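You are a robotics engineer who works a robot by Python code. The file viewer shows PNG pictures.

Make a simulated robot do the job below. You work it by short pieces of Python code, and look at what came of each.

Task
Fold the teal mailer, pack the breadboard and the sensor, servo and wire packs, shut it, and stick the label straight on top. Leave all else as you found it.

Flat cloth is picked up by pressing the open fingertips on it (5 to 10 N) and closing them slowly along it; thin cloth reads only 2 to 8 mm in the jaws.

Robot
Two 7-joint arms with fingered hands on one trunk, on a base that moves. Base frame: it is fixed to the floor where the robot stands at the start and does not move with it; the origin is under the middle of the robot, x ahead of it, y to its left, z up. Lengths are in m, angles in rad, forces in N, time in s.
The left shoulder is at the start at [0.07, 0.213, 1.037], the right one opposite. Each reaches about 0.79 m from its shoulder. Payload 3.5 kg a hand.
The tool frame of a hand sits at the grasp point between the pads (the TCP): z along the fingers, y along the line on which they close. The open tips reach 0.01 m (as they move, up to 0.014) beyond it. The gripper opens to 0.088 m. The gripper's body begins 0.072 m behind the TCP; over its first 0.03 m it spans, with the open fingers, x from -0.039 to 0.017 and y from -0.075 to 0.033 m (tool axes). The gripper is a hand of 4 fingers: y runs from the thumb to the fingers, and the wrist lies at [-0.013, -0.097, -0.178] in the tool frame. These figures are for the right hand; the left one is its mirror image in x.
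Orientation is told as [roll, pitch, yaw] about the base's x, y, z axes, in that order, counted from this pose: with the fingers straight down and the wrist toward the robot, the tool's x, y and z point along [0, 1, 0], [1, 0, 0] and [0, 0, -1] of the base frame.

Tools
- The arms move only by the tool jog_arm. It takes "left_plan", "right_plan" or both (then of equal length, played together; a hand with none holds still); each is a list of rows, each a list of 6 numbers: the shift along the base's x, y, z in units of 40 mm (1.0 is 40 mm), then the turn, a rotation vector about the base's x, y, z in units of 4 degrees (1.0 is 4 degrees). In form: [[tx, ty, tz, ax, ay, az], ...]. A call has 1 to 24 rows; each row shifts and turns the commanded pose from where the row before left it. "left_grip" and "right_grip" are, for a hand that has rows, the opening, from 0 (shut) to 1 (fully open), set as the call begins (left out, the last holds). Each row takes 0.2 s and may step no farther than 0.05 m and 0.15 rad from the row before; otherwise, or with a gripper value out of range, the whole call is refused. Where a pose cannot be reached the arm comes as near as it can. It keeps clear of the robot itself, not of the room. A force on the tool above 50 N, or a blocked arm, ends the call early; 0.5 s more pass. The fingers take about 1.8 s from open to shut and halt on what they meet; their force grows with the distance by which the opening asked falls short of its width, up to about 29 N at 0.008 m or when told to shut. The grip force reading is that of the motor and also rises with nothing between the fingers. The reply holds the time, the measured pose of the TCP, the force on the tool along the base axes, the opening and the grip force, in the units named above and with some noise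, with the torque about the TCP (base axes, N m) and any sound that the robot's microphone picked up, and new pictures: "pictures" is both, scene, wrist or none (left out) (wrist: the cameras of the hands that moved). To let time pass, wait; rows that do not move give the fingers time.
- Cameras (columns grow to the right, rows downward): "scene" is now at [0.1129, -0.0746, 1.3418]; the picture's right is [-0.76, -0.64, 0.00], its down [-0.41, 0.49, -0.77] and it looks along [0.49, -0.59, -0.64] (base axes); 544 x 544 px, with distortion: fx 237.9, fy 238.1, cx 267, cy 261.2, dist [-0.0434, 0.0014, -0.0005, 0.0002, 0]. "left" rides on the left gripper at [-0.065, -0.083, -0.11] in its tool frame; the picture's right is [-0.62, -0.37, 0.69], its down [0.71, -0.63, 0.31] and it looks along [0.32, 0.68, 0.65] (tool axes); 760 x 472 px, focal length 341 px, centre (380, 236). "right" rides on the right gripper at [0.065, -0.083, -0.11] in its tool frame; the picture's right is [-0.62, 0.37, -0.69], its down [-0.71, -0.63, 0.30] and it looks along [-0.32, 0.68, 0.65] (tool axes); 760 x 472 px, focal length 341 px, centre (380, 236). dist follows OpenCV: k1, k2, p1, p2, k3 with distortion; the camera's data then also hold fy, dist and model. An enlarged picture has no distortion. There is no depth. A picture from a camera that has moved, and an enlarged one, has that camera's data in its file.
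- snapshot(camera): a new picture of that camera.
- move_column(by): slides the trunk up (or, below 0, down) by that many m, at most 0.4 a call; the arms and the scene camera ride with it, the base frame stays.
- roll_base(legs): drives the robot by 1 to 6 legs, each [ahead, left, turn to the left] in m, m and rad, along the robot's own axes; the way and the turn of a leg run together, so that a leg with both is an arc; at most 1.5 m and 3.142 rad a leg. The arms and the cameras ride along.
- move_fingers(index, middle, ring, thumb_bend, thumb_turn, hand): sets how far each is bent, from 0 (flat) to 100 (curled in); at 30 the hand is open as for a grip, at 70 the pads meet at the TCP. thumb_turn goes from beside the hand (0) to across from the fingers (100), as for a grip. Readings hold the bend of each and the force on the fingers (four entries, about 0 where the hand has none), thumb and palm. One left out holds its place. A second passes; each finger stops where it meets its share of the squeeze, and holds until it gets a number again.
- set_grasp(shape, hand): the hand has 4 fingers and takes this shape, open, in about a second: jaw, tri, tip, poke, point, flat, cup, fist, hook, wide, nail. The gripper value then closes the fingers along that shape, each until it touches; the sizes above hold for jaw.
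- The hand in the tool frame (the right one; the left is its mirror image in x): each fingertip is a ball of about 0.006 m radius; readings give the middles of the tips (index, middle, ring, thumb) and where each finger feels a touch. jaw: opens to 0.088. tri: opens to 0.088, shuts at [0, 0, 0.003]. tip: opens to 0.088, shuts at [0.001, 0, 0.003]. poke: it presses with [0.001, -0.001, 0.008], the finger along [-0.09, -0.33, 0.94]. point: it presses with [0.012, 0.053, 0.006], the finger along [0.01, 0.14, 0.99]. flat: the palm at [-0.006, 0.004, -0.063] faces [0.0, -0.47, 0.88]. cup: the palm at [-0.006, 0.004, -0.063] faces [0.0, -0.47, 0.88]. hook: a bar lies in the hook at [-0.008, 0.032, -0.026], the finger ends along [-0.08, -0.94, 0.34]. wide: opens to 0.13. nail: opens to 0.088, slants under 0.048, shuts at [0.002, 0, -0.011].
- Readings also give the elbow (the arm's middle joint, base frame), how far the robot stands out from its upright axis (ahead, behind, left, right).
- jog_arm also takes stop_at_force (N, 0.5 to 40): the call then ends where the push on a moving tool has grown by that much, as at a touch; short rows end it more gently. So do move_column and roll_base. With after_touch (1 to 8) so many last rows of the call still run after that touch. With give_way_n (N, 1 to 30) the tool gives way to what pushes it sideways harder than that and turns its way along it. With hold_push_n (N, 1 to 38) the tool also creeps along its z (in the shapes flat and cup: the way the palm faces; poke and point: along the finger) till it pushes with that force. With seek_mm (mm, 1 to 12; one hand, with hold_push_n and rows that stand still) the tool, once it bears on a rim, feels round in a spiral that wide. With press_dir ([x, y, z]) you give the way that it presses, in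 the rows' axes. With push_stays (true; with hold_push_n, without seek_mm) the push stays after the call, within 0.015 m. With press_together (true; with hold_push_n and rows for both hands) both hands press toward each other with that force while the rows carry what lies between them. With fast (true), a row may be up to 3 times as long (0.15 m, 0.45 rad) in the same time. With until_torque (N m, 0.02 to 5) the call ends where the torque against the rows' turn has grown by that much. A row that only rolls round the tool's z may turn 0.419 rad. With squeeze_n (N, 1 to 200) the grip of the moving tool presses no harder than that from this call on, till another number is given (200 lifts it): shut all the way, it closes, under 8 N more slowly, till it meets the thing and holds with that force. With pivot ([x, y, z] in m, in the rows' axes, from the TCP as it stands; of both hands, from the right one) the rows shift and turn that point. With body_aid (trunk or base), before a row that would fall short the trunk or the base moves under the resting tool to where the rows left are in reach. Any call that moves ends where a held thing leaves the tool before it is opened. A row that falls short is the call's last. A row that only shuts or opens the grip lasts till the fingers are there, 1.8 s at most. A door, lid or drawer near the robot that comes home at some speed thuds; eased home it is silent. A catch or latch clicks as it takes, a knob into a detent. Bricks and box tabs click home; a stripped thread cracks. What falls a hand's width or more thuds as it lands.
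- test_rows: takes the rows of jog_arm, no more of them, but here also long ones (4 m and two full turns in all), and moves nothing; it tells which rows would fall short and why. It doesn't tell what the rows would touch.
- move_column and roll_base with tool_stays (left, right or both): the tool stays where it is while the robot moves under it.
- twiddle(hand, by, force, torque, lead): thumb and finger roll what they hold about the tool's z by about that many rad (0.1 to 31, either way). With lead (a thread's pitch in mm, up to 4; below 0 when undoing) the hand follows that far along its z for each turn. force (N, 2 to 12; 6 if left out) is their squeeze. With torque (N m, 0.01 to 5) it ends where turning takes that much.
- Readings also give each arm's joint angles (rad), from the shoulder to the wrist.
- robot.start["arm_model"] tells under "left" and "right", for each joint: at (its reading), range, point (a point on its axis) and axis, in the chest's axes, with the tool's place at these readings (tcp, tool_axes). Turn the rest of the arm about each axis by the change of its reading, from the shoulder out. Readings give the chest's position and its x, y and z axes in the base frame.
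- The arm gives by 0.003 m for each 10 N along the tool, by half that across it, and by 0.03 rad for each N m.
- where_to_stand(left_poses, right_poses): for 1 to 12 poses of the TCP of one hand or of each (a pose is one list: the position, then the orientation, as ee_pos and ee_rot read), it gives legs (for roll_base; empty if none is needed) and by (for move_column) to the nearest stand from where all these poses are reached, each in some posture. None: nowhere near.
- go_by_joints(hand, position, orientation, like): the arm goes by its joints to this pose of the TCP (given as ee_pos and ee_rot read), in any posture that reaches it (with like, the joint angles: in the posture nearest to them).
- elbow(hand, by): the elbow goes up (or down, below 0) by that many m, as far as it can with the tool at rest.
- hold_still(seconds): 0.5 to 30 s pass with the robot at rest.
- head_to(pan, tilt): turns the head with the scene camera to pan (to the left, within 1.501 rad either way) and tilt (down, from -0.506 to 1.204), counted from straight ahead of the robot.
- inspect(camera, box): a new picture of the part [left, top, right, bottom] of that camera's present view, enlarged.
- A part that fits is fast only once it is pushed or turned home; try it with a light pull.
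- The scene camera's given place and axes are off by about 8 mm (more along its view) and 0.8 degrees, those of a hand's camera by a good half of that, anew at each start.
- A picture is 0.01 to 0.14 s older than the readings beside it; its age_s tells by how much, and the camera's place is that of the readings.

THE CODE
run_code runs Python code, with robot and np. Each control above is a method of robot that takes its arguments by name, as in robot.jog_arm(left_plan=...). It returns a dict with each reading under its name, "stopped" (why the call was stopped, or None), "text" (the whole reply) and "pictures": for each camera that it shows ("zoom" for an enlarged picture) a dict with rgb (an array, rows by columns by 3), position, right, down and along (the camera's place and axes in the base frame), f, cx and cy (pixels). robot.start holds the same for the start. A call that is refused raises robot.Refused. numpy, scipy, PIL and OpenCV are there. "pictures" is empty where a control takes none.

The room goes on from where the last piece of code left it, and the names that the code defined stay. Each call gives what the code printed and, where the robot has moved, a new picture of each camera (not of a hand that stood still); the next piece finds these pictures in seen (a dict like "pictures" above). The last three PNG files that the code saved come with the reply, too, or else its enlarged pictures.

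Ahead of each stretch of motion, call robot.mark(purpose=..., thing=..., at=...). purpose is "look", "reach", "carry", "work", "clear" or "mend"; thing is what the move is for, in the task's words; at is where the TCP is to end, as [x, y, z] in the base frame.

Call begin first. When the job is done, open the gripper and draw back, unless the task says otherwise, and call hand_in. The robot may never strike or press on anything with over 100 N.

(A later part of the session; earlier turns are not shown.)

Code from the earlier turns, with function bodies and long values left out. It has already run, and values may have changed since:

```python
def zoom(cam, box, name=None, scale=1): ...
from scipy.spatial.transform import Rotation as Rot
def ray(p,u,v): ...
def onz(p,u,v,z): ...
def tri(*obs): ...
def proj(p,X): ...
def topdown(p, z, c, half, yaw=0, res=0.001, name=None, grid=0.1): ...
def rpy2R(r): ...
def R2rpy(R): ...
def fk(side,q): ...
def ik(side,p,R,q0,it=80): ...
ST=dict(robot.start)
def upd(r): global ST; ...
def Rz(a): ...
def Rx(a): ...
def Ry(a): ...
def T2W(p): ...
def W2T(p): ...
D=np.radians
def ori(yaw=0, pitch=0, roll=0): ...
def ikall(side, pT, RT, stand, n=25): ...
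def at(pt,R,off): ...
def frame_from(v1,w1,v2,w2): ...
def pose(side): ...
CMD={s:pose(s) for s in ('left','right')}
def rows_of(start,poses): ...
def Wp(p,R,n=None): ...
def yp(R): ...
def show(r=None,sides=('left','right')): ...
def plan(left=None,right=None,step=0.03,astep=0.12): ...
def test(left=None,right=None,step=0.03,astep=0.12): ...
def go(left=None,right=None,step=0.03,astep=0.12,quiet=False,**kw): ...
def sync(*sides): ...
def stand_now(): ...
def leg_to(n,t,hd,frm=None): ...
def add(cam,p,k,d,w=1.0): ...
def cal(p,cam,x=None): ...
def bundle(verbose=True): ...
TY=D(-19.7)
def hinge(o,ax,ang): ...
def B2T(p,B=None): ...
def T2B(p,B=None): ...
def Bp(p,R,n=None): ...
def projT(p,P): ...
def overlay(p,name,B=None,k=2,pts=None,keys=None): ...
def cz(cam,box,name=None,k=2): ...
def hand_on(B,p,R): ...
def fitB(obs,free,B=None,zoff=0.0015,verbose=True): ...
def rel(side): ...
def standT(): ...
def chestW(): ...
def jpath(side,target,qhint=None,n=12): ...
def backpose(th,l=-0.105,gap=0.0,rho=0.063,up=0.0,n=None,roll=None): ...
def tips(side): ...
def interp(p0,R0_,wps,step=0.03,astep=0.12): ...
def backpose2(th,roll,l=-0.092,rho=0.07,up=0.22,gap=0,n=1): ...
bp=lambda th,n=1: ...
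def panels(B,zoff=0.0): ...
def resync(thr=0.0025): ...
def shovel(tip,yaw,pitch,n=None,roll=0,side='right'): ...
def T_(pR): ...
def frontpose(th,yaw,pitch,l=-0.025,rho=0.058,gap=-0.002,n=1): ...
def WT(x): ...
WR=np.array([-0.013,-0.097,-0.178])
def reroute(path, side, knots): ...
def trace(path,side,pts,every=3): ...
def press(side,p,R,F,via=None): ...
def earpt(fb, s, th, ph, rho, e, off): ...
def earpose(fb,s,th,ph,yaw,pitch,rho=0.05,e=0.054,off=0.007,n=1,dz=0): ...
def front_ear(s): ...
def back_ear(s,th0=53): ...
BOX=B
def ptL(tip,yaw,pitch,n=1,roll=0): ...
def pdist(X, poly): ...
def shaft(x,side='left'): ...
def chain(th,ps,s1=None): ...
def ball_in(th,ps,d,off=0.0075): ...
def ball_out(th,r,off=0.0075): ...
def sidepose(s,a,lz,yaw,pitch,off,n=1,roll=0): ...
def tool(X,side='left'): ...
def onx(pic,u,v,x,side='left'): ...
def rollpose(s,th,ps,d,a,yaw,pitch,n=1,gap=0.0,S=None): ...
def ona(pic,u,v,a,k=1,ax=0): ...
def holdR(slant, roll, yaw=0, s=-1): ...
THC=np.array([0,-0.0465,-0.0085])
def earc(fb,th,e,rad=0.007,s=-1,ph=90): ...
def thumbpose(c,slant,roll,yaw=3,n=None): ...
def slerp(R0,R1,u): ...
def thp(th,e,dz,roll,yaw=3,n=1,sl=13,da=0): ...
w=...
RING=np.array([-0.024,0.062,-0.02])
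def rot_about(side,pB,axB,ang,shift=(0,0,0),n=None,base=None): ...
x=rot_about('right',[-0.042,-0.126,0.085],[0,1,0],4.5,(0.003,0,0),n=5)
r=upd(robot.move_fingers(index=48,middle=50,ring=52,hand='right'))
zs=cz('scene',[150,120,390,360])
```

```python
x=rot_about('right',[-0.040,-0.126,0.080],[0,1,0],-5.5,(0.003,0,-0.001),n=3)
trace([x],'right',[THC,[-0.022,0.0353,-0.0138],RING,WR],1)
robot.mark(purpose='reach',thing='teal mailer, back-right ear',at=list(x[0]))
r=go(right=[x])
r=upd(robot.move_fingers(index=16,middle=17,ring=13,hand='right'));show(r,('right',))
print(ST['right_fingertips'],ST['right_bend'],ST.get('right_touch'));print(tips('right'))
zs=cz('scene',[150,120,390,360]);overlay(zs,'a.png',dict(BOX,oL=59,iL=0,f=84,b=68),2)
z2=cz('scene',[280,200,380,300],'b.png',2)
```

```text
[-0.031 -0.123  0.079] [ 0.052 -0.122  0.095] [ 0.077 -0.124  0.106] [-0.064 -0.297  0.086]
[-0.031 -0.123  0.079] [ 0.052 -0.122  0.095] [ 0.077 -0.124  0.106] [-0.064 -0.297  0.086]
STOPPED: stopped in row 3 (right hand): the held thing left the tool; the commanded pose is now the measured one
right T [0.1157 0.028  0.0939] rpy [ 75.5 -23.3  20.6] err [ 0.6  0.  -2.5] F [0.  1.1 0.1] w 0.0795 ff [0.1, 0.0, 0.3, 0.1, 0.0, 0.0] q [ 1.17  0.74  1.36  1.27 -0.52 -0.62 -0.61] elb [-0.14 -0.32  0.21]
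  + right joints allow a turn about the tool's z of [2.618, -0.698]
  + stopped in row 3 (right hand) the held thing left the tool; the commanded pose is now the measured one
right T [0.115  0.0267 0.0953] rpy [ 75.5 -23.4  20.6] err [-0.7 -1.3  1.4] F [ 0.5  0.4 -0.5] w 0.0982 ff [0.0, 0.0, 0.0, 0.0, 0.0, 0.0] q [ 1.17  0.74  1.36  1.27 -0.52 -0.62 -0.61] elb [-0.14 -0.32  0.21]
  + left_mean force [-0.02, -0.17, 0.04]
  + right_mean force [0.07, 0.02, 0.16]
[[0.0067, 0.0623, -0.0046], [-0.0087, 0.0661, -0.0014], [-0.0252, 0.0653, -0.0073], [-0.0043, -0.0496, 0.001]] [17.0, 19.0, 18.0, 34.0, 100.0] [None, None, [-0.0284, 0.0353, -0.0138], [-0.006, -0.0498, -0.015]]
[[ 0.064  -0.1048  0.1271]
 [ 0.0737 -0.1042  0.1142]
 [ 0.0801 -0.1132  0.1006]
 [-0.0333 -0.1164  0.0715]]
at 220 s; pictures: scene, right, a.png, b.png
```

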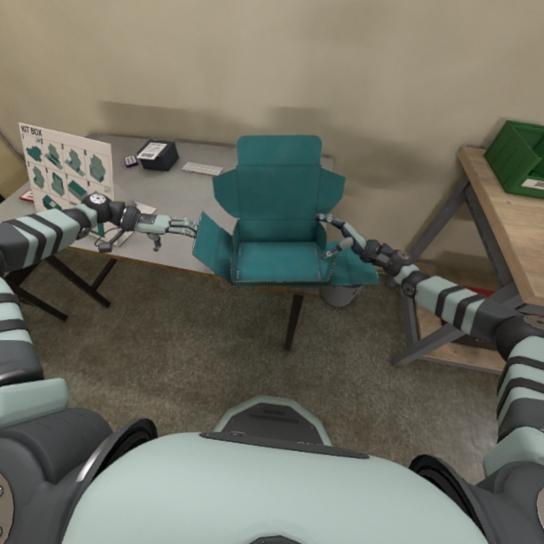

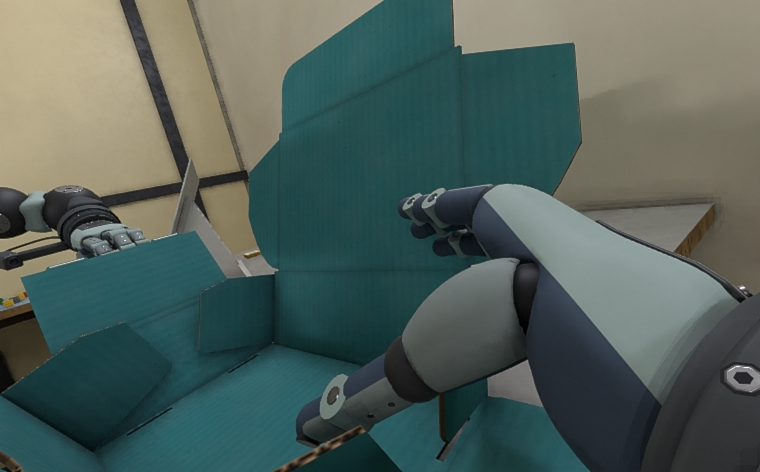

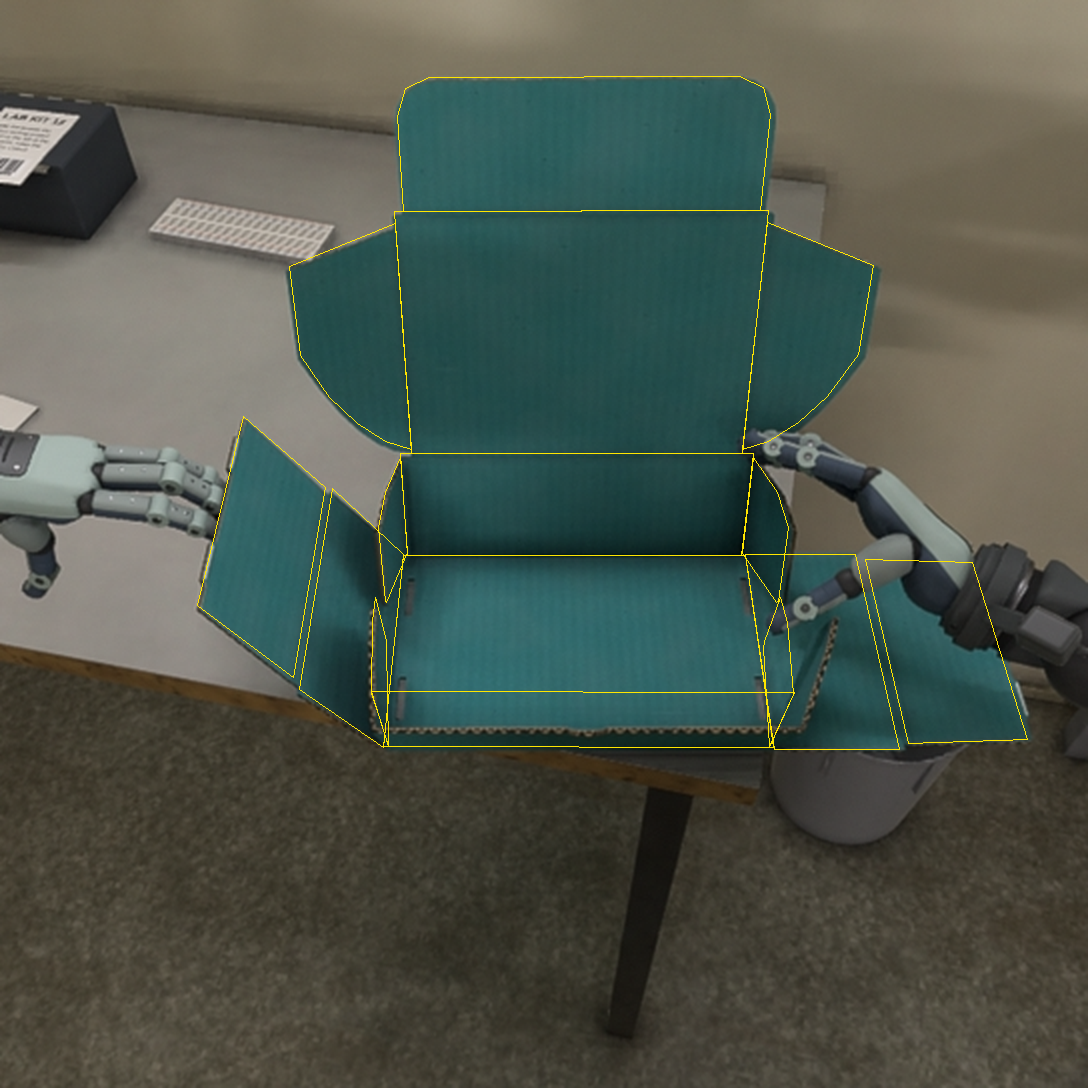

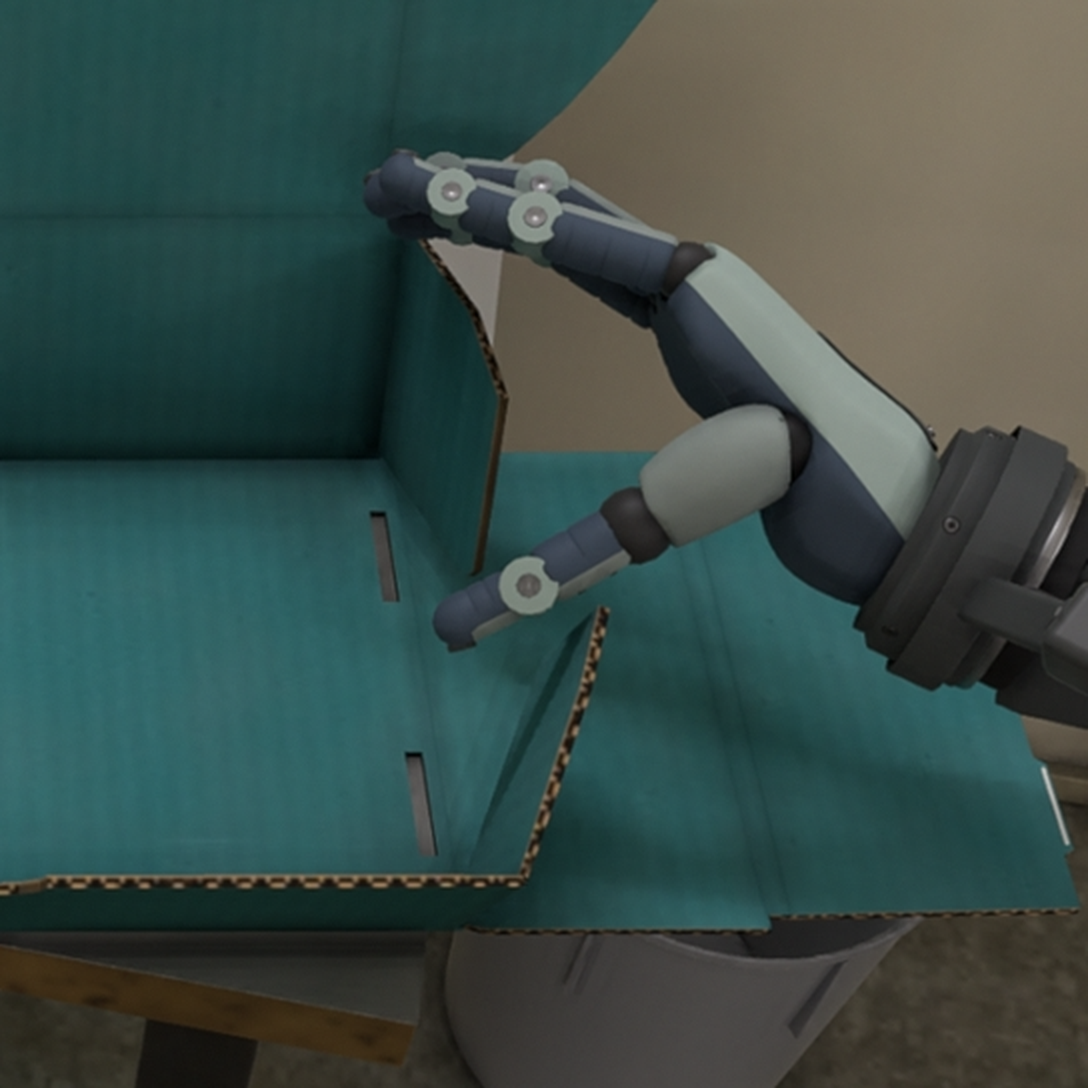

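```python
pr=cal(robot.snapshot(camera='right')['pictures']['right'],'right')
B=fitB([(z2,2,'efR',3,(602,609)),(z2,2,'f',3,(524,883)),(z2,2,'ebR',3,(503,398)),(z2,2,'ebR',2,(482,573)),(zs,2,'flR',5,(879,267)),(zs,2,'flL',5,(288,268)),(zs,2,'f',2,(372,729)),(zs,2,'iR',3,(1026,740)),(zs,2,'iL',3,(200,607)),(pr,1,'efR',3,(363,430))],['n','t','yaw','f','b','efR','ebR','oL','lid'],dict(BOX,f=68,b=70,efR=70,oL=59,iL=0),zoff=0)
overlay(z2,'b.png',B,2);overlay(pr,'c.png',B,1.5)
for sl in (0,3,6):
    x=thumbpose(earc(-1,86,0.038),sl,15,3.5);pT,RT=WT(x);s=ikall('right',pT,RT,standT(),16)
    print(sl,'wrist',np.round(W2T(x[0]+x[1]@WR),3),[(round(m,2),np.round(q,2),np.round(e,2)) for m,q,e in s[:2]])
```

```text
fit {'n': 0.0806, 't': 0.1297, 'yaw': 12.3176, 'f': 67.9092, 'b': 68.7996, 'efR': 67.602, 'ebR': 78.8887, 'oL': 59.0104, 'lid': 0.3836} res [ 0.7  2.2 -1.7  0.6  1.4 -0.8 -1.4  1.  -0.8  0.5  0.9  1.  -0.   0.6  2.4  0.5  0.2  0.5  0.8 -1.9]
0 wrist [ 0.064 -0.171  0.058] [(np.float64(0.9), array([ 1.  ,  0.74,  1.51,  1.26, -0.56, -0.66, -0.41]), array([-0.15, -0.31,  0.18])), (np.float64(0.68), array([ 0.82,  0.74,  1.89,  1.3 , -0.19, -0.71, -0.66]), array([-0.17, -0.32,  0.16]))]
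3 wrist [ 0.064 -0.172  0.067] [(np.float64(0.92), array([ 1.05,  0.76,  1.45,  1.29, -0.54, -0.63, -0.44]), array([-0.15, -0.32,  0.19])), (np.float64(0.82), array([ 1.11,  0.74,  1.34,  1.27, -0.65, -0.6 , -0.36]), array([-0.14, -0.31,  0.2 ]))]
6 wrist [ 0.064 -0.173  0.076] [(np.float64(0.77), array([ 0.91,  0.78,  1.79,  1.36, -0.17, -0.64, -0.69]), array([-0.17, -0.33,  0.17])), (np.float64(0.71), array([ 1.23,  0.73,  1.13,  1.28, -0.76, -0.53, -0.3 ]), array([-0.13, -0.31,  0.22]))]
at 220 s; pictures: b.png, c.png
```

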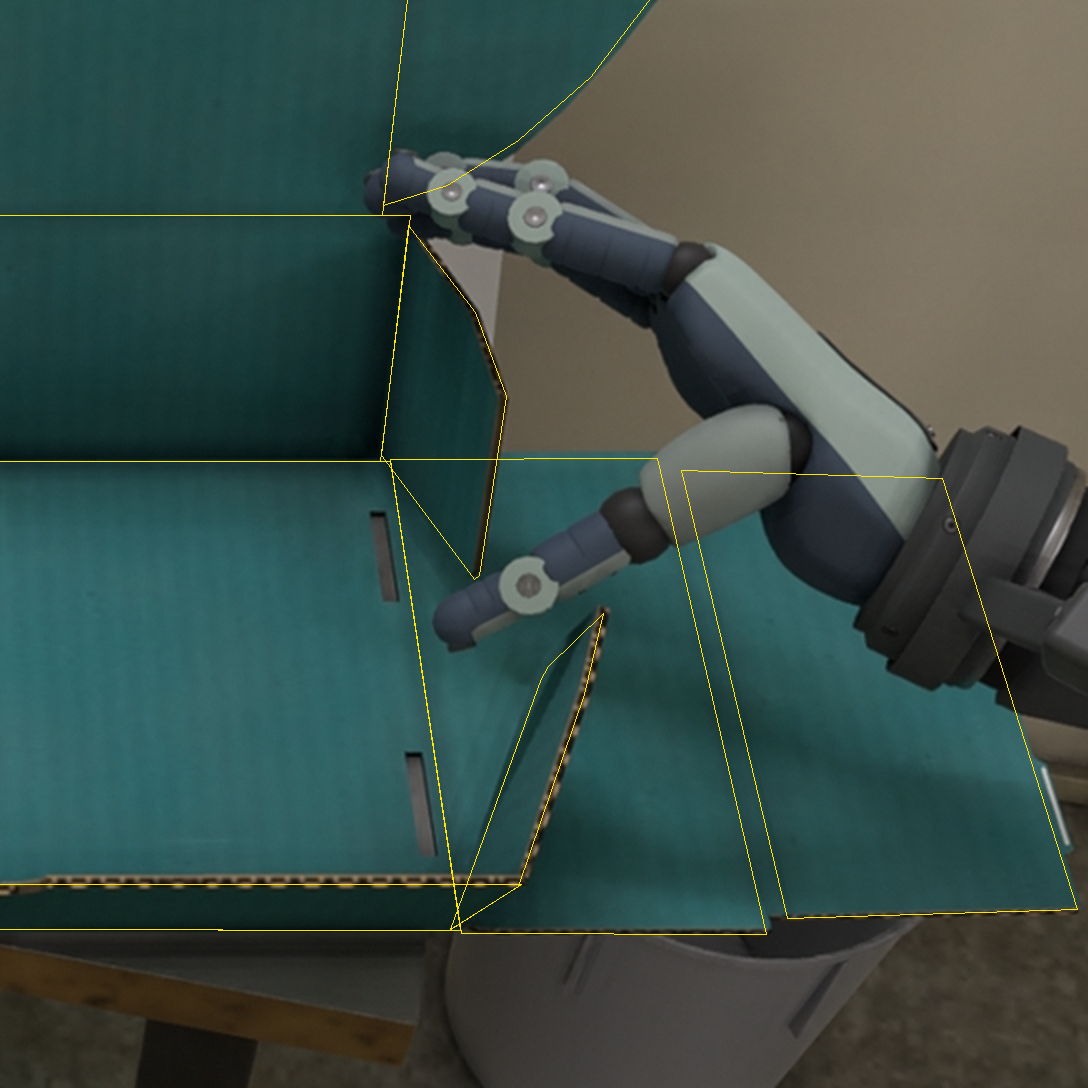

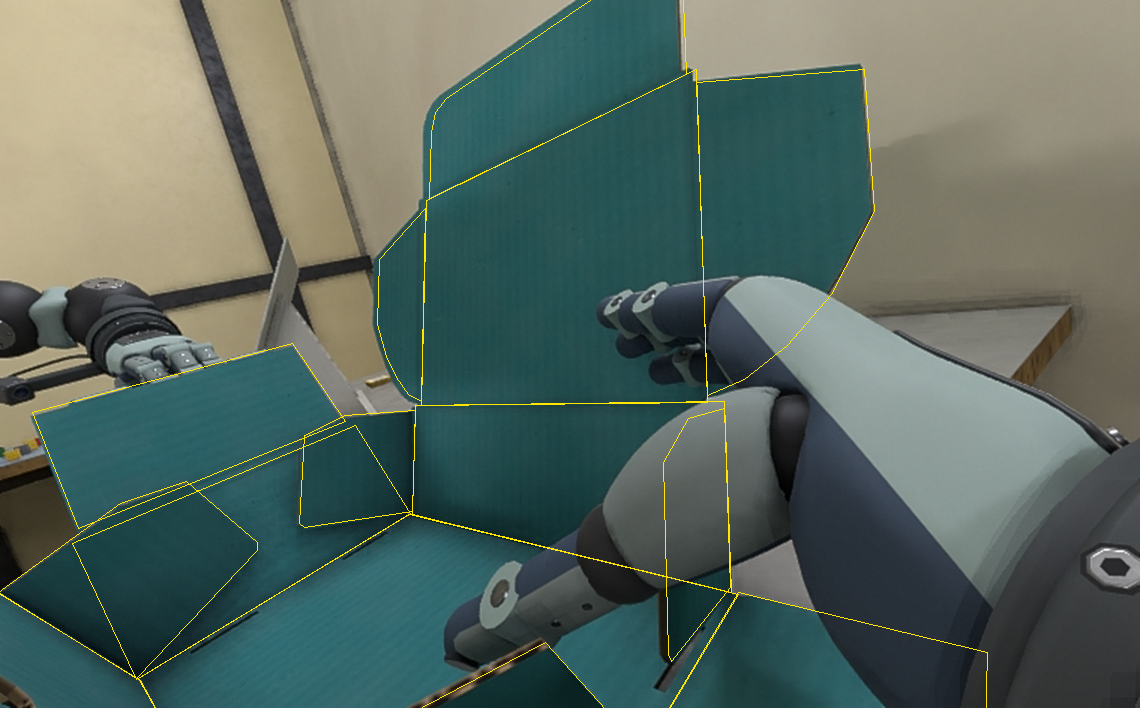

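```python
BOX.update(n=0.0812,t=0.131,yaw=12.25,f=68,b=69,efR=68,ebR=79,oL=59,iL=0)
resync()
def thp(th,ph,e,dz,roll,yaw=3.5,n=1,sl=3,da=0): return thumbpose(earc(-1,th,e,ph=ph)+[da,0,dz],sl,roll,yaw,n)
p_,R_=CMD['right'];cur=T2B(W2T(p_+R_@THC));print(cur)
w=[thumbpose(cur+[0.002,0,0.016],10,21,3.5,1),thumbpose(cur+[-0.012,-0.004,0.03],6,19,3.5,1),thp(68,68,0.037,0.012,18,n=2)]
trace(w+[thp(68,68,0.037,-0.004,18)],'right',[THC,RING,WR],1)
robot.mark(purpose='mend',thing='teal mailer, front-right ear',at=list(thp(68,68,0.037,0,18)[0]))
r=go(right=w,quiet=True)
r=go(right=[thp(68,68,0.037,-0.007,18,n=5)],stop_at_force=2.5)
print(ST['right_fingertips'],ST['right_bend'],ST.get('right_touch'));print(tips('right'))
p_,R_=pose('right');print('contact',T2B(W2T(p_+R_@THC)),earc(-1,68,0.037,ph=68))
z2=cz('scene',[280,200,380,300],'b.png',2)
```

```text
[-0.03   -0.1224  0.0774]
[-0.028 -0.122  0.093] [ 0.082 -0.124  0.112] [-0.06  -0.297  0.093]
[-0.042 -0.126  0.107] [ 0.069 -0.13   0.121] [-0.075 -0.3    0.097]
[-0.077 -0.134  0.1  ] [ 0.034 -0.139  0.111] [-0.111 -0.307  0.081]
[-0.077 -0.134  0.084] [ 0.034 -0.139  0.095] [-0.111 -0.307  0.065]
[-0.077 -0.134  0.084] [ 0.034 -0.139  0.095] [-0.111 -0.307  0.065]
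STOPPED: stopped in row 5 (right hand): the force on the tool changed by as much as was asked; the commanded pose now lies on the row's line, as far along as the tool got
right T [0.0731 0.0038 0.1052] rpy [ 86.9 -18.   16.4] err [-1.  -0.4 10.3] F [-0.6  0.1  1.6] w 0.0989 ff [0.0, 0.0, 0.0, 0.0, 1.6, 0.1] q [ 1.07  0.87  1.39  1.45 -0.61 -0.6  -0.49] elb [-0.17 -0.35  0.2 ]
  + right_touch [None, None, None, [-0.0084, -0.0475, -0.0031]]
  + right joints allow a turn about the tool's z of [2.793, -0.698]
  + stopped in row 5 (right hand) the force on the tool changed by as much as was asked; the commanded pose now lies on the row's line, as far along as the tool got
[[0.0074, 0.0642, -0.0052], [-0.0091, 0.0687, -0.0011], [-0.0268, 0.0706, -0.009], [-0.0027, -0.0492, 0.0012]] [16.0, 17.0, 13.0, 33.0, 100.0] [None, None, None, [-0.0084, -0.0475, -0.0031]]
[[ 0.0239 -0.1231  0.1324]
 [ 0.0331 -0.1192  0.1179]
 [ 0.0409 -0.1275  0.1021]
 [-0.0808 -0.1249  0.0873]]
contact [-0.0786 -0.1343  0.0912] [-0.0774 -0.1344  0.088 ]
at 223 s; pictures: scene, right, b.png
```

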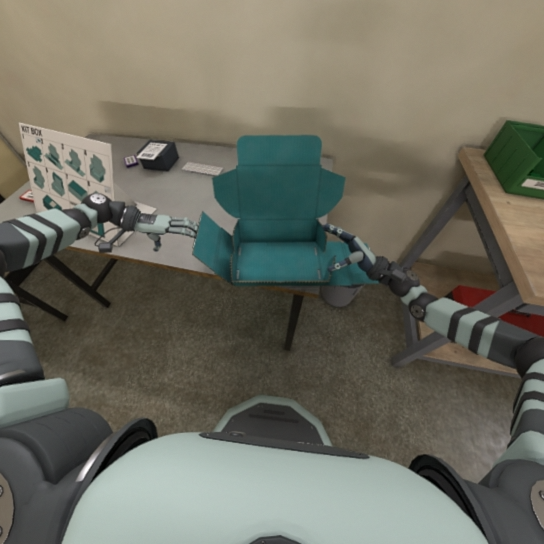

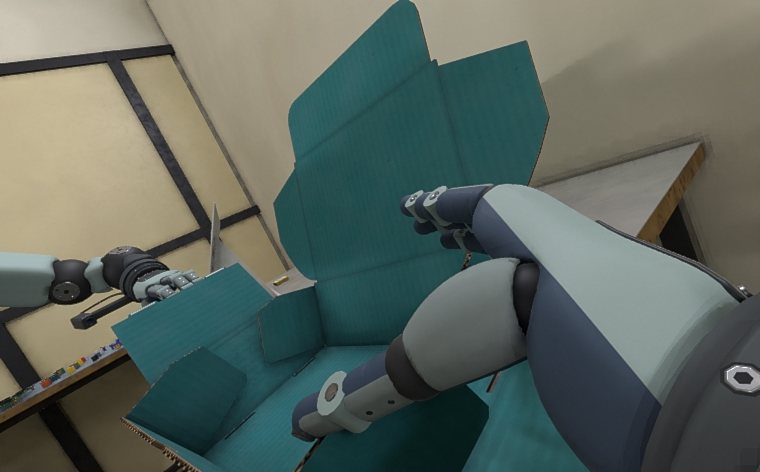

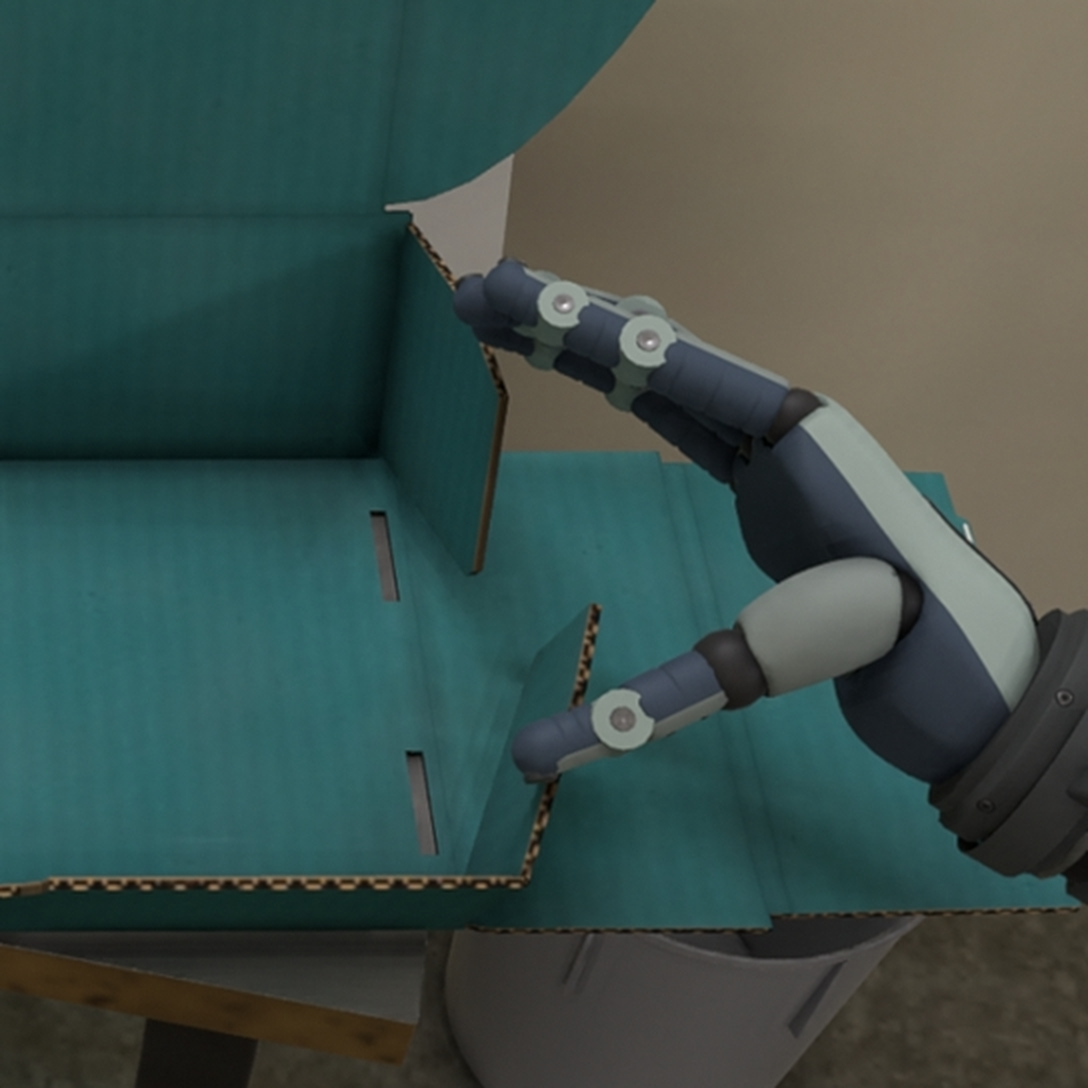

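```python
THC=np.array([-0.002,-0.0478,-0.0035])
p_,R_=CMD['right'];cur=T2B(W2T(p_+R_@THC));e0=0.035;nom=earc(-1,68.5,e0,ph=70);off=cur-nom;print(cur,nom,off)
def thq(th,ph,dz,roll,yaw=3.5,n=1,sl=3,e=e0): return thumbpose(earc(-1,th,e,ph=ph)+off+[0,0,dz],sl,roll,yaw,n)
w=[thq(69,70,-0.0015,18),thq(73,74,-0.002,18),thq(77,78,-0.0022,18),thq(81,82,-0.0024,18),thq(85,85,-0.0025,17.5,e=0.0355),thq(88,87,-0.0025,17,e=0.036)]
RING=np.array([-0.026,0.066,-0.018])
trace(w,'right',[THC,RING,WR],1)
robot.mark(purpose='work',thing='teal mailer, front wall',at=list(w[-1][0]))
r=go(right=w)
print(ST['right_fingertips'],ST['right_bend'],ST.get('right_touch'));print(tips('right'))
z2=cz('scene',[280,200,380,300]);overlay(z2,'b.png',dict(BOX,f=87,efR=87),2)
```

```text
[-0.0795 -0.1295  0.0887] [-0.0781 -0.1325  0.0876] [-0.0014  0.003   0.0011]
[-0.079 -0.129  0.087] [ 0.038 -0.136  0.1  ] [-0.111 -0.307  0.071]
[-0.072 -0.127  0.087] [ 0.044 -0.134  0.1  ] [-0.105 -0.305  0.07 ]
[-0.065 -0.125  0.086] [ 0.051 -0.132  0.099] [-0.098 -0.303  0.069]
[-0.059 -0.122  0.084] [ 0.057 -0.129  0.097] [-0.092 -0.3    0.068]
[-0.053 -0.121  0.082] [ 0.064 -0.127  0.094] [-0.085 -0.299  0.066]
[-0.048 -0.119  0.081] [ 0.069 -0.126  0.092] [-0.081 -0.297  0.065]
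[-0.048 -0.119  0.081] [ 0.069 -0.126  0.092] [-0.081 -0.297  0.065]
right T [0.1031 0.0195 0.0946] rpy [ 87.  -16.9  16.9] err [ 1.  -1.1 -1.9] F [-0.4 -0.7  4. ] w 0.0983 ff [0.1, 0.0, 0.0, 0.0, 3.9, 0.0] q [ 1.06  0.75  1.43  1.27 -0.6  -0.65 -0.43] elb [-0.15 -0.32  0.19]
  + right_touch [None, None, None, [-0.0041, -0.0537, 0.0004]]
  + right joints allow a turn about the tool's z of [2.443, -0.698]
[[0.0074, 0.0642, -0.0052], [-0.0091, 0.0687, -0.0011], [-0.0268, 0.0706, -0.009], [-0.0002, -0.0487, 0.0022]] [16.0, 17.0, 13.0, 33.0, 100.0] [None, None, None, [-0.0041, -0.0537, 0.0004]]
[[ 0.0572 -0.1135  0.1206]
 [ 0.066  -0.1096  0.1059]
 [ 0.0736 -0.1178  0.09  ]
 [-0.0488 -0.1152  0.0801]]
at 225 s; pictures: scene, right, b.png
```

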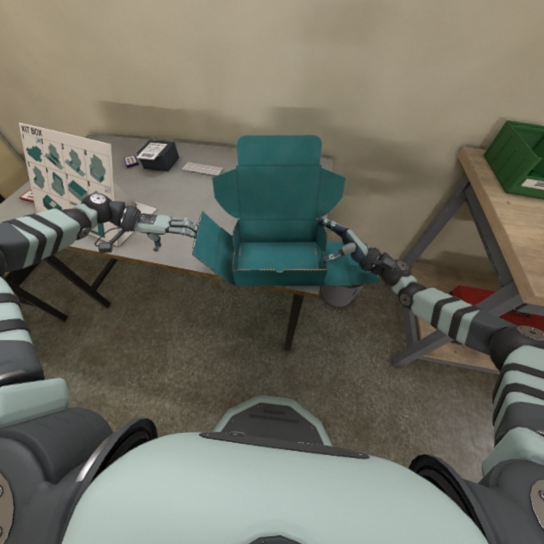

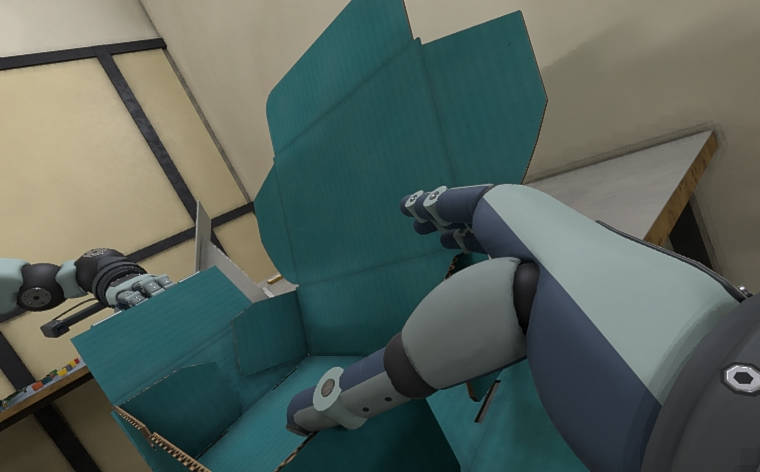

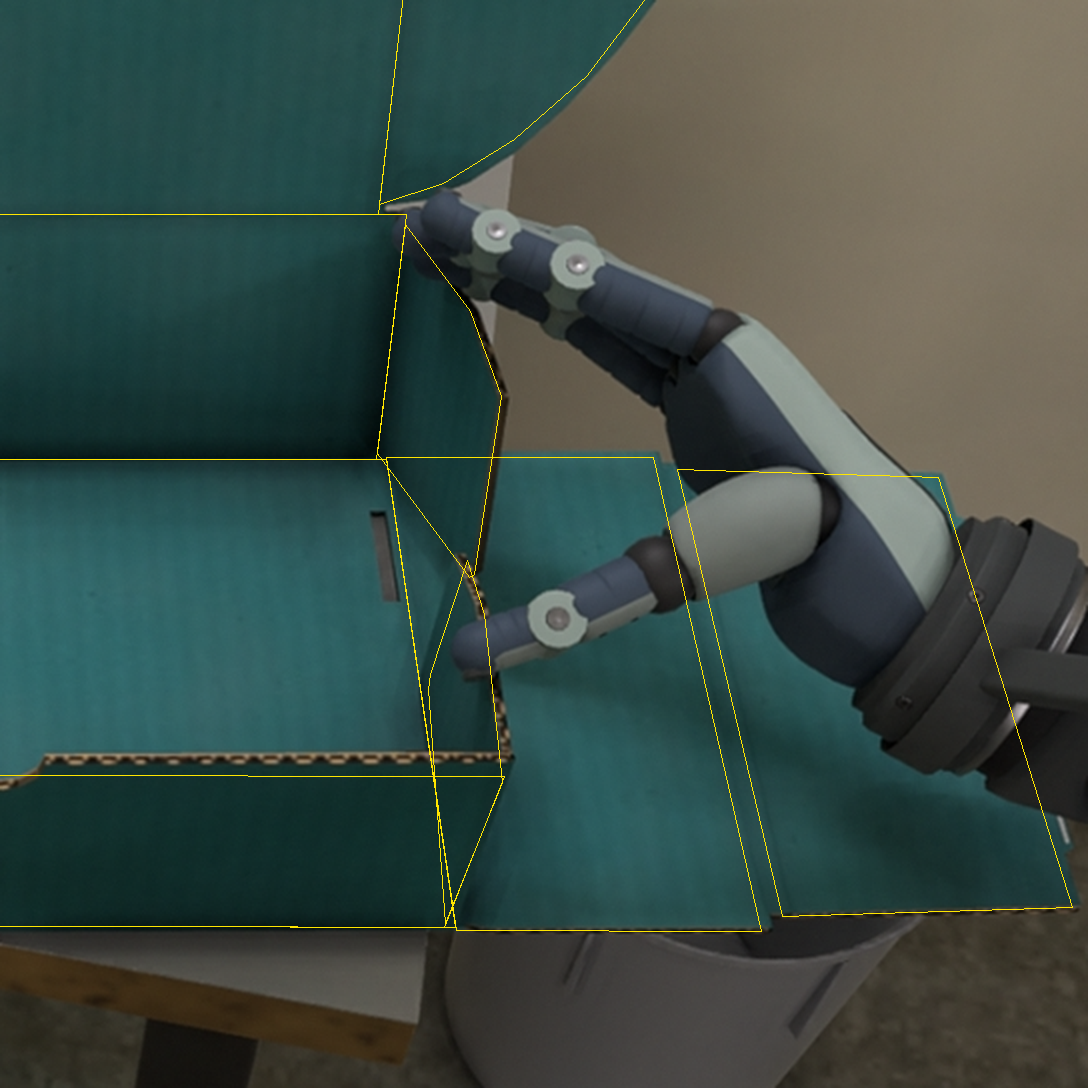

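```python
x=rot_about('right',[-0.049,-0.12,0.080],[0,1,0],2.2,(0,0,-0.0007),n=4)
trace([x],'right',[THC,RING,WR],1)
robot.mark(purpose='reach',thing='teal mailer, back-right ear',at=list(x[0]))
r=go(right=[x],stop_at_force=2.0)
print(ST['right_fingertips'],ST['right_bend'],ST.get('right_touch'));print(tips('right'))
z2=cz('scene',[280,200,380,300]);overlay(z2,'b.png',dict(BOX,f=90,efR=87),2)
```

```text
[-0.048 -0.119  0.08 ] [ 0.069 -0.126  0.087] [-0.081 -0.297  0.066]
[-0.048 -0.119  0.08 ] [ 0.069 -0.126  0.087] [-0.081 -0.297  0.066]
right T [0.1032 0.0188 0.0944] rpy [ 87.1 -14.8  16.8] err [ 0.4 -1.9  0.4] F [ 0.2 -0.   4.2] w 0.0979 ff [0.1, 0.0, 0.9, 0.0, 3.1, 0.0] q [ 1.07  0.76  1.42  1.29 -0.58 -0.63 -0.41] elb [-0.15 -0.33  0.19]
  + right_touch [None, None, [-0.0295, 0.0625, -0.0169], [-0.0051, -0.0528, -0.0006]]
  + right joints allow a turn about the tool's z of [2.443, -0.698]
[[0.0074, 0.0642, -0.0052], [-0.0091, 0.0687, -0.0011], [-0.0249, 0.0703, -0.0094], [-0.0002, -0.0487, 0.0022]] [16.0, 17.0, 13.0, 33.0, 100.0] [None, None, [-0.0295, 0.0625, -0.0169], [-0.0051, -0.0528, -0.0006]]
[[ 0.058  -0.1143  0.1182]
 [ 0.0663 -0.1104  0.1032]
 [ 0.0725 -0.119   0.0887]
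 [-0.0494 -0.1159  0.0817]]
at 226 s; pictures: scene, b.png
```

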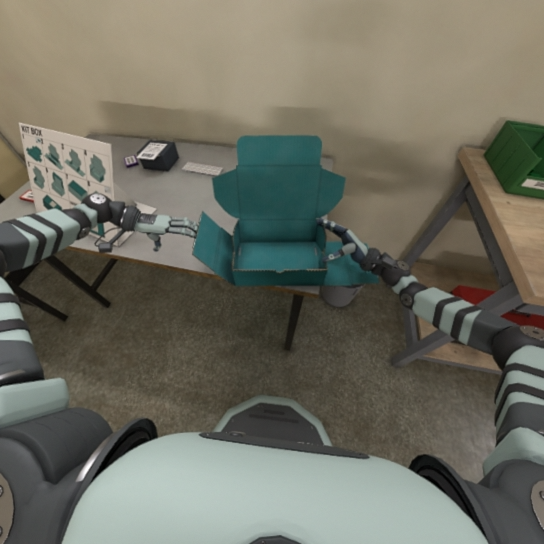

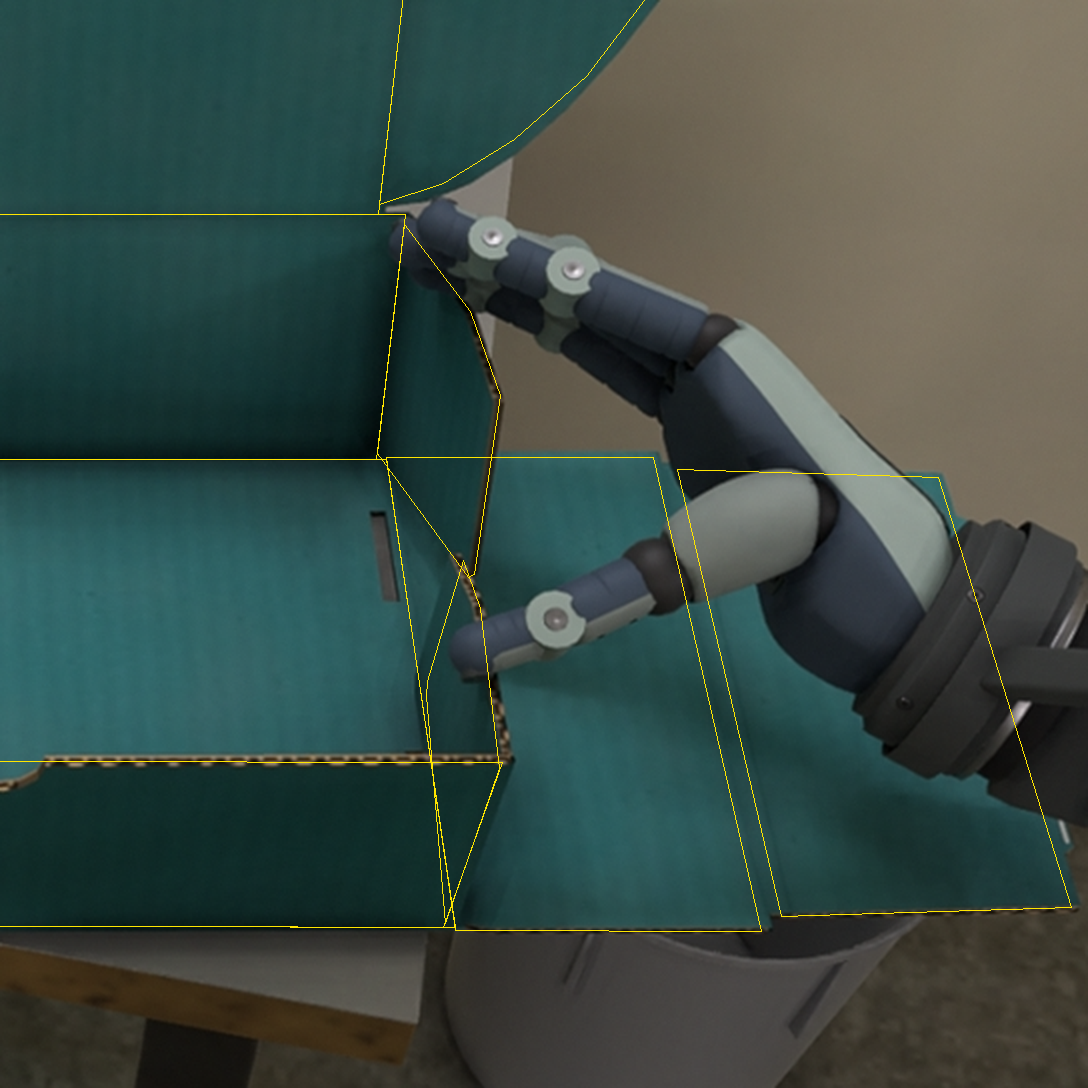

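```python
x=rot_about('right',[-0.049,-0.12,0.080],[0,1,0],0.0,(0,0,-0.0018),n=1)
robot.mark(purpose='work',thing='teal mailer, back wall',at=list(x[0]))
r=go(right=[x])
r=upd(robot.move_fingers(index=30,middle=30,ring=30,hand='right'));show(r,('right',))
print(ST['right_fingertips'],ST['right_bend'],ST.get('right_touch'));print(tips('right'))
zs=cz('scene',[150,120,390,360]);overlay(zs,'a.png',dict(BOX,f=90,b=82),2)
z2=cz('scene',[280,200,380,300]);overlay(z2,'b.png',dict(BOX,f=90,efR=87,b=82,ebR=90),2)
```

```text
right T [0.1035 0.0188 0.0942] rpy [ 87.2 -15.   16.8] err [ 0.8 -1.9  2. ] F [-0.2 -1.5  6.4] w 0.0979 ff [0.0, 0.0, 2.4, 0.0, 3.9, 0.0] q [ 1.07  0.75  1.42  1.28 -0.58 -0.64 -0.41] elb [-0.15 -0.32  0.19]
  + right_touch [None, None, [-0.029, 0.0617, -0.0174], [-0.0044, -0.0528, 0.0]]
  + right joints allow a turn about the tool's z of [2.443, -0.698]
right T [0.1044 0.0199 0.094 ] rpy [ 87.1 -14.9  16.8] err [ 1.7 -0.9  1.8] F [-0.1 -0.1  6. ] w 0.0834 ff [0.0, 0.0, 1.5, 0.1, 4.2, 0.0] q [ 1.07  0.75  1.42  1.28 -0.58 -0.64 -0.4 ] elb [-0.15 -0.32  0.19]
  + left_mean force [-0.07, 0.24, 0.18]
  + right_mean force [0.23, -0.52, 5.63]
  + right_touch [None, None, [-0.0278, 0.0557, -0.0131], [-0.0032, -0.054, -0.0012]]
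[[0.0048, 0.0491, 0.0016], [-0.0098, 0.0503, 0.0036], [-0.0228, 0.0611, -0.004], [0.0014, -0.0491, 0.0012]] [30.0, 30.0, 21.0, 33.0, 96.0] [None, None, [-0.0278, 0.0557, -0.0131], [-0.0032, -0.054, -0.0012]]
[[ 0.045  -0.108   0.1112]
 [ 0.0498 -0.1064  0.0973]
 [ 0.0641 -0.1135  0.0879]
 [-0.0487 -0.116   0.0827]]
at 227 s; pictures: scene, right, a.png, b.png
```

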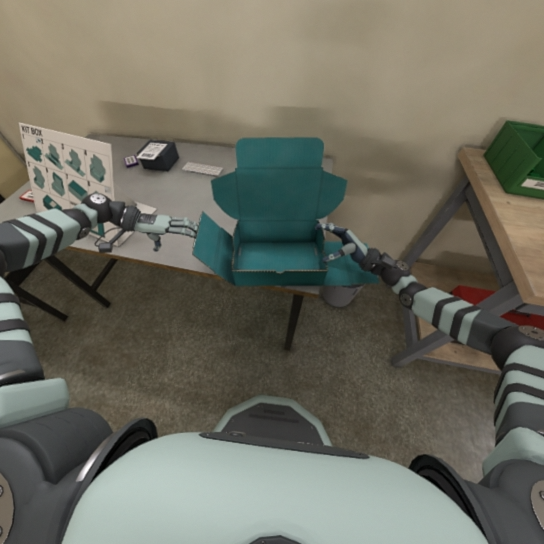

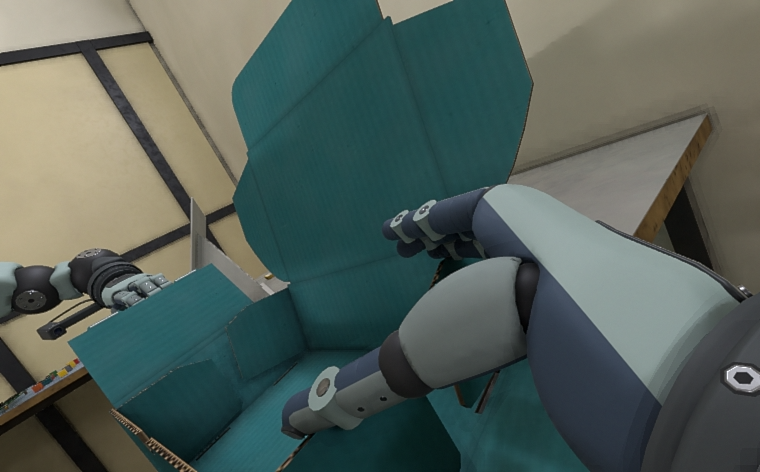

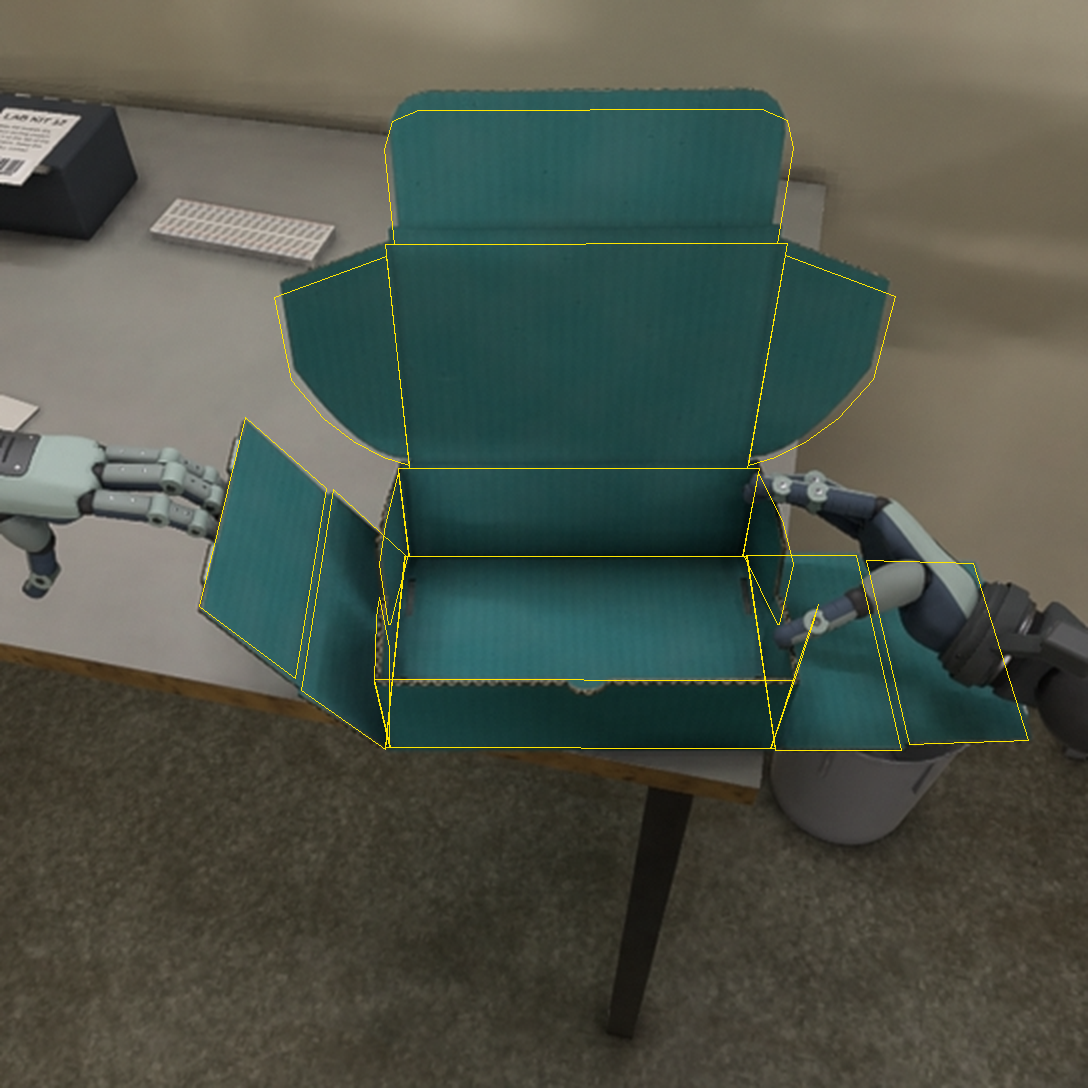

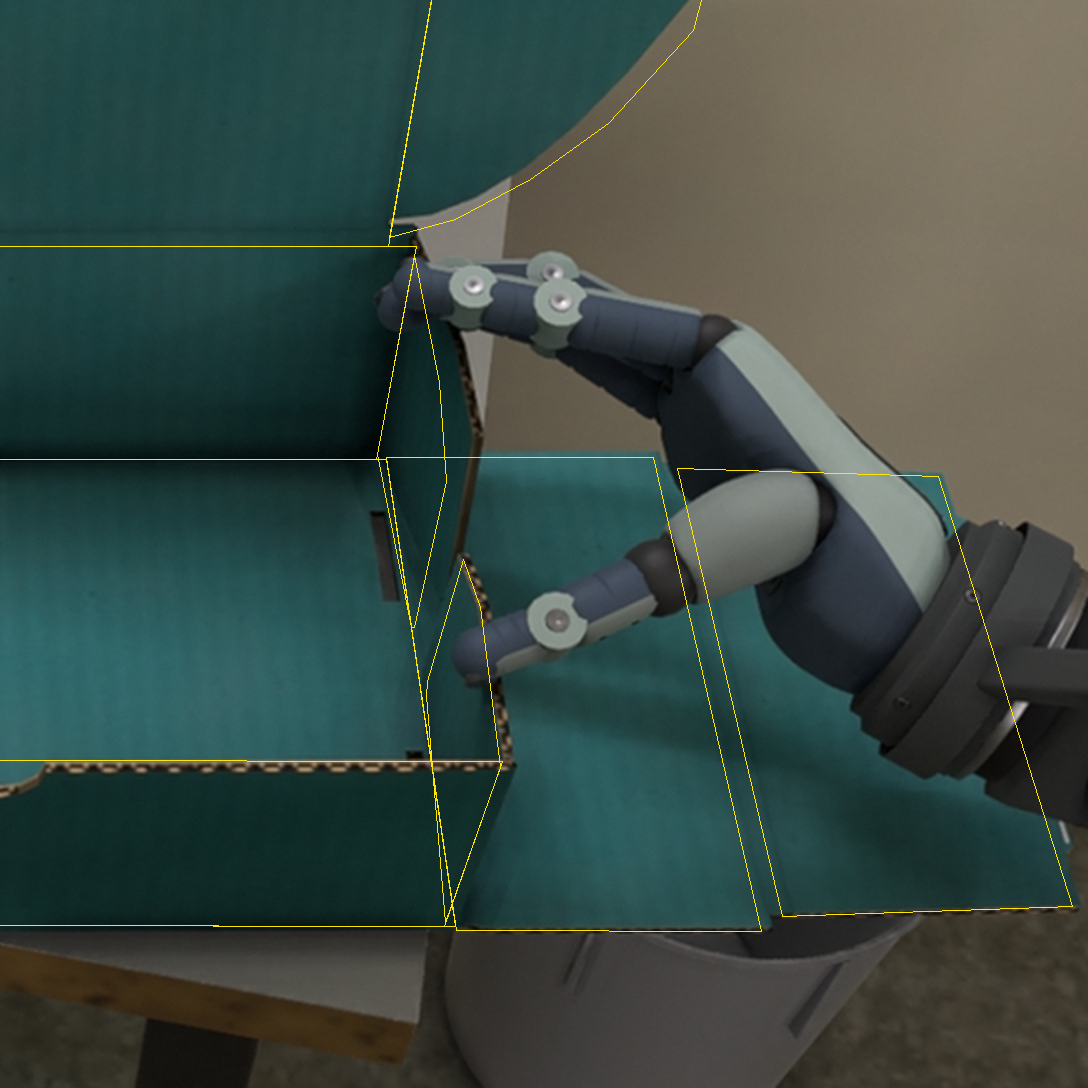

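```python
r=upd(robot.move_fingers(ring=36,hand='right'));show(r,('right',))
print(ST['right_fingertips'],ST['right_bend'],ST.get('right_touch'));print(tips('right'))
zs=cz('scene',[150,120,390,360]);overlay(zs,'a.png',dict(BOX,f=89,b=85),2)
z2=cz('scene',[280,200,380,300]);overlay(z2,'b.png',dict(BOX,f=89,efR=87,b=85,ebR=90),2)
```

```text
right T [0.1043 0.0198 0.0941] rpy [ 87.3 -14.8  16.8] err [ 1.6 -0.9  1.9] F [-0.5 -0.7  6.1] w 0.086 ff [0.0, 0.0, 1.4, 0.0, 4.3, 0.0] q [ 1.07  0.75  1.42  1.28 -0.58 -0.63 -0.4 ] elb [-0.15 -0.32  0.19]
  + left_mean force [0.37, 0.15, -0.07]
  + right_mean force [0.74, -0.26, 5.62]
  + right_touch [None, None, [-0.0274, 0.0538, -0.0107], [-0.0018, -0.0561, -0.002]]
[[0.0048, 0.0491, 0.0016], [-0.0098, 0.0503, 0.0036], [-0.0233, 0.0565, -0.0023], [0.0036, -0.051, 0.0003]] [30.0, 30.0, 25.0, 35.0, 94.0] [None, None, [-0.0274, 0.0538, -0.0107], [-0.0018, -0.0561, -0.002]]
[[ 0.0449 -0.1081  0.1112]
 [ 0.0497 -0.1064  0.0973]
 [ 0.0596 -0.1122  0.0861]
 [-0.0511 -0.117   0.0846]]
at 228 s; pictures: scene, a.png, b.png
```

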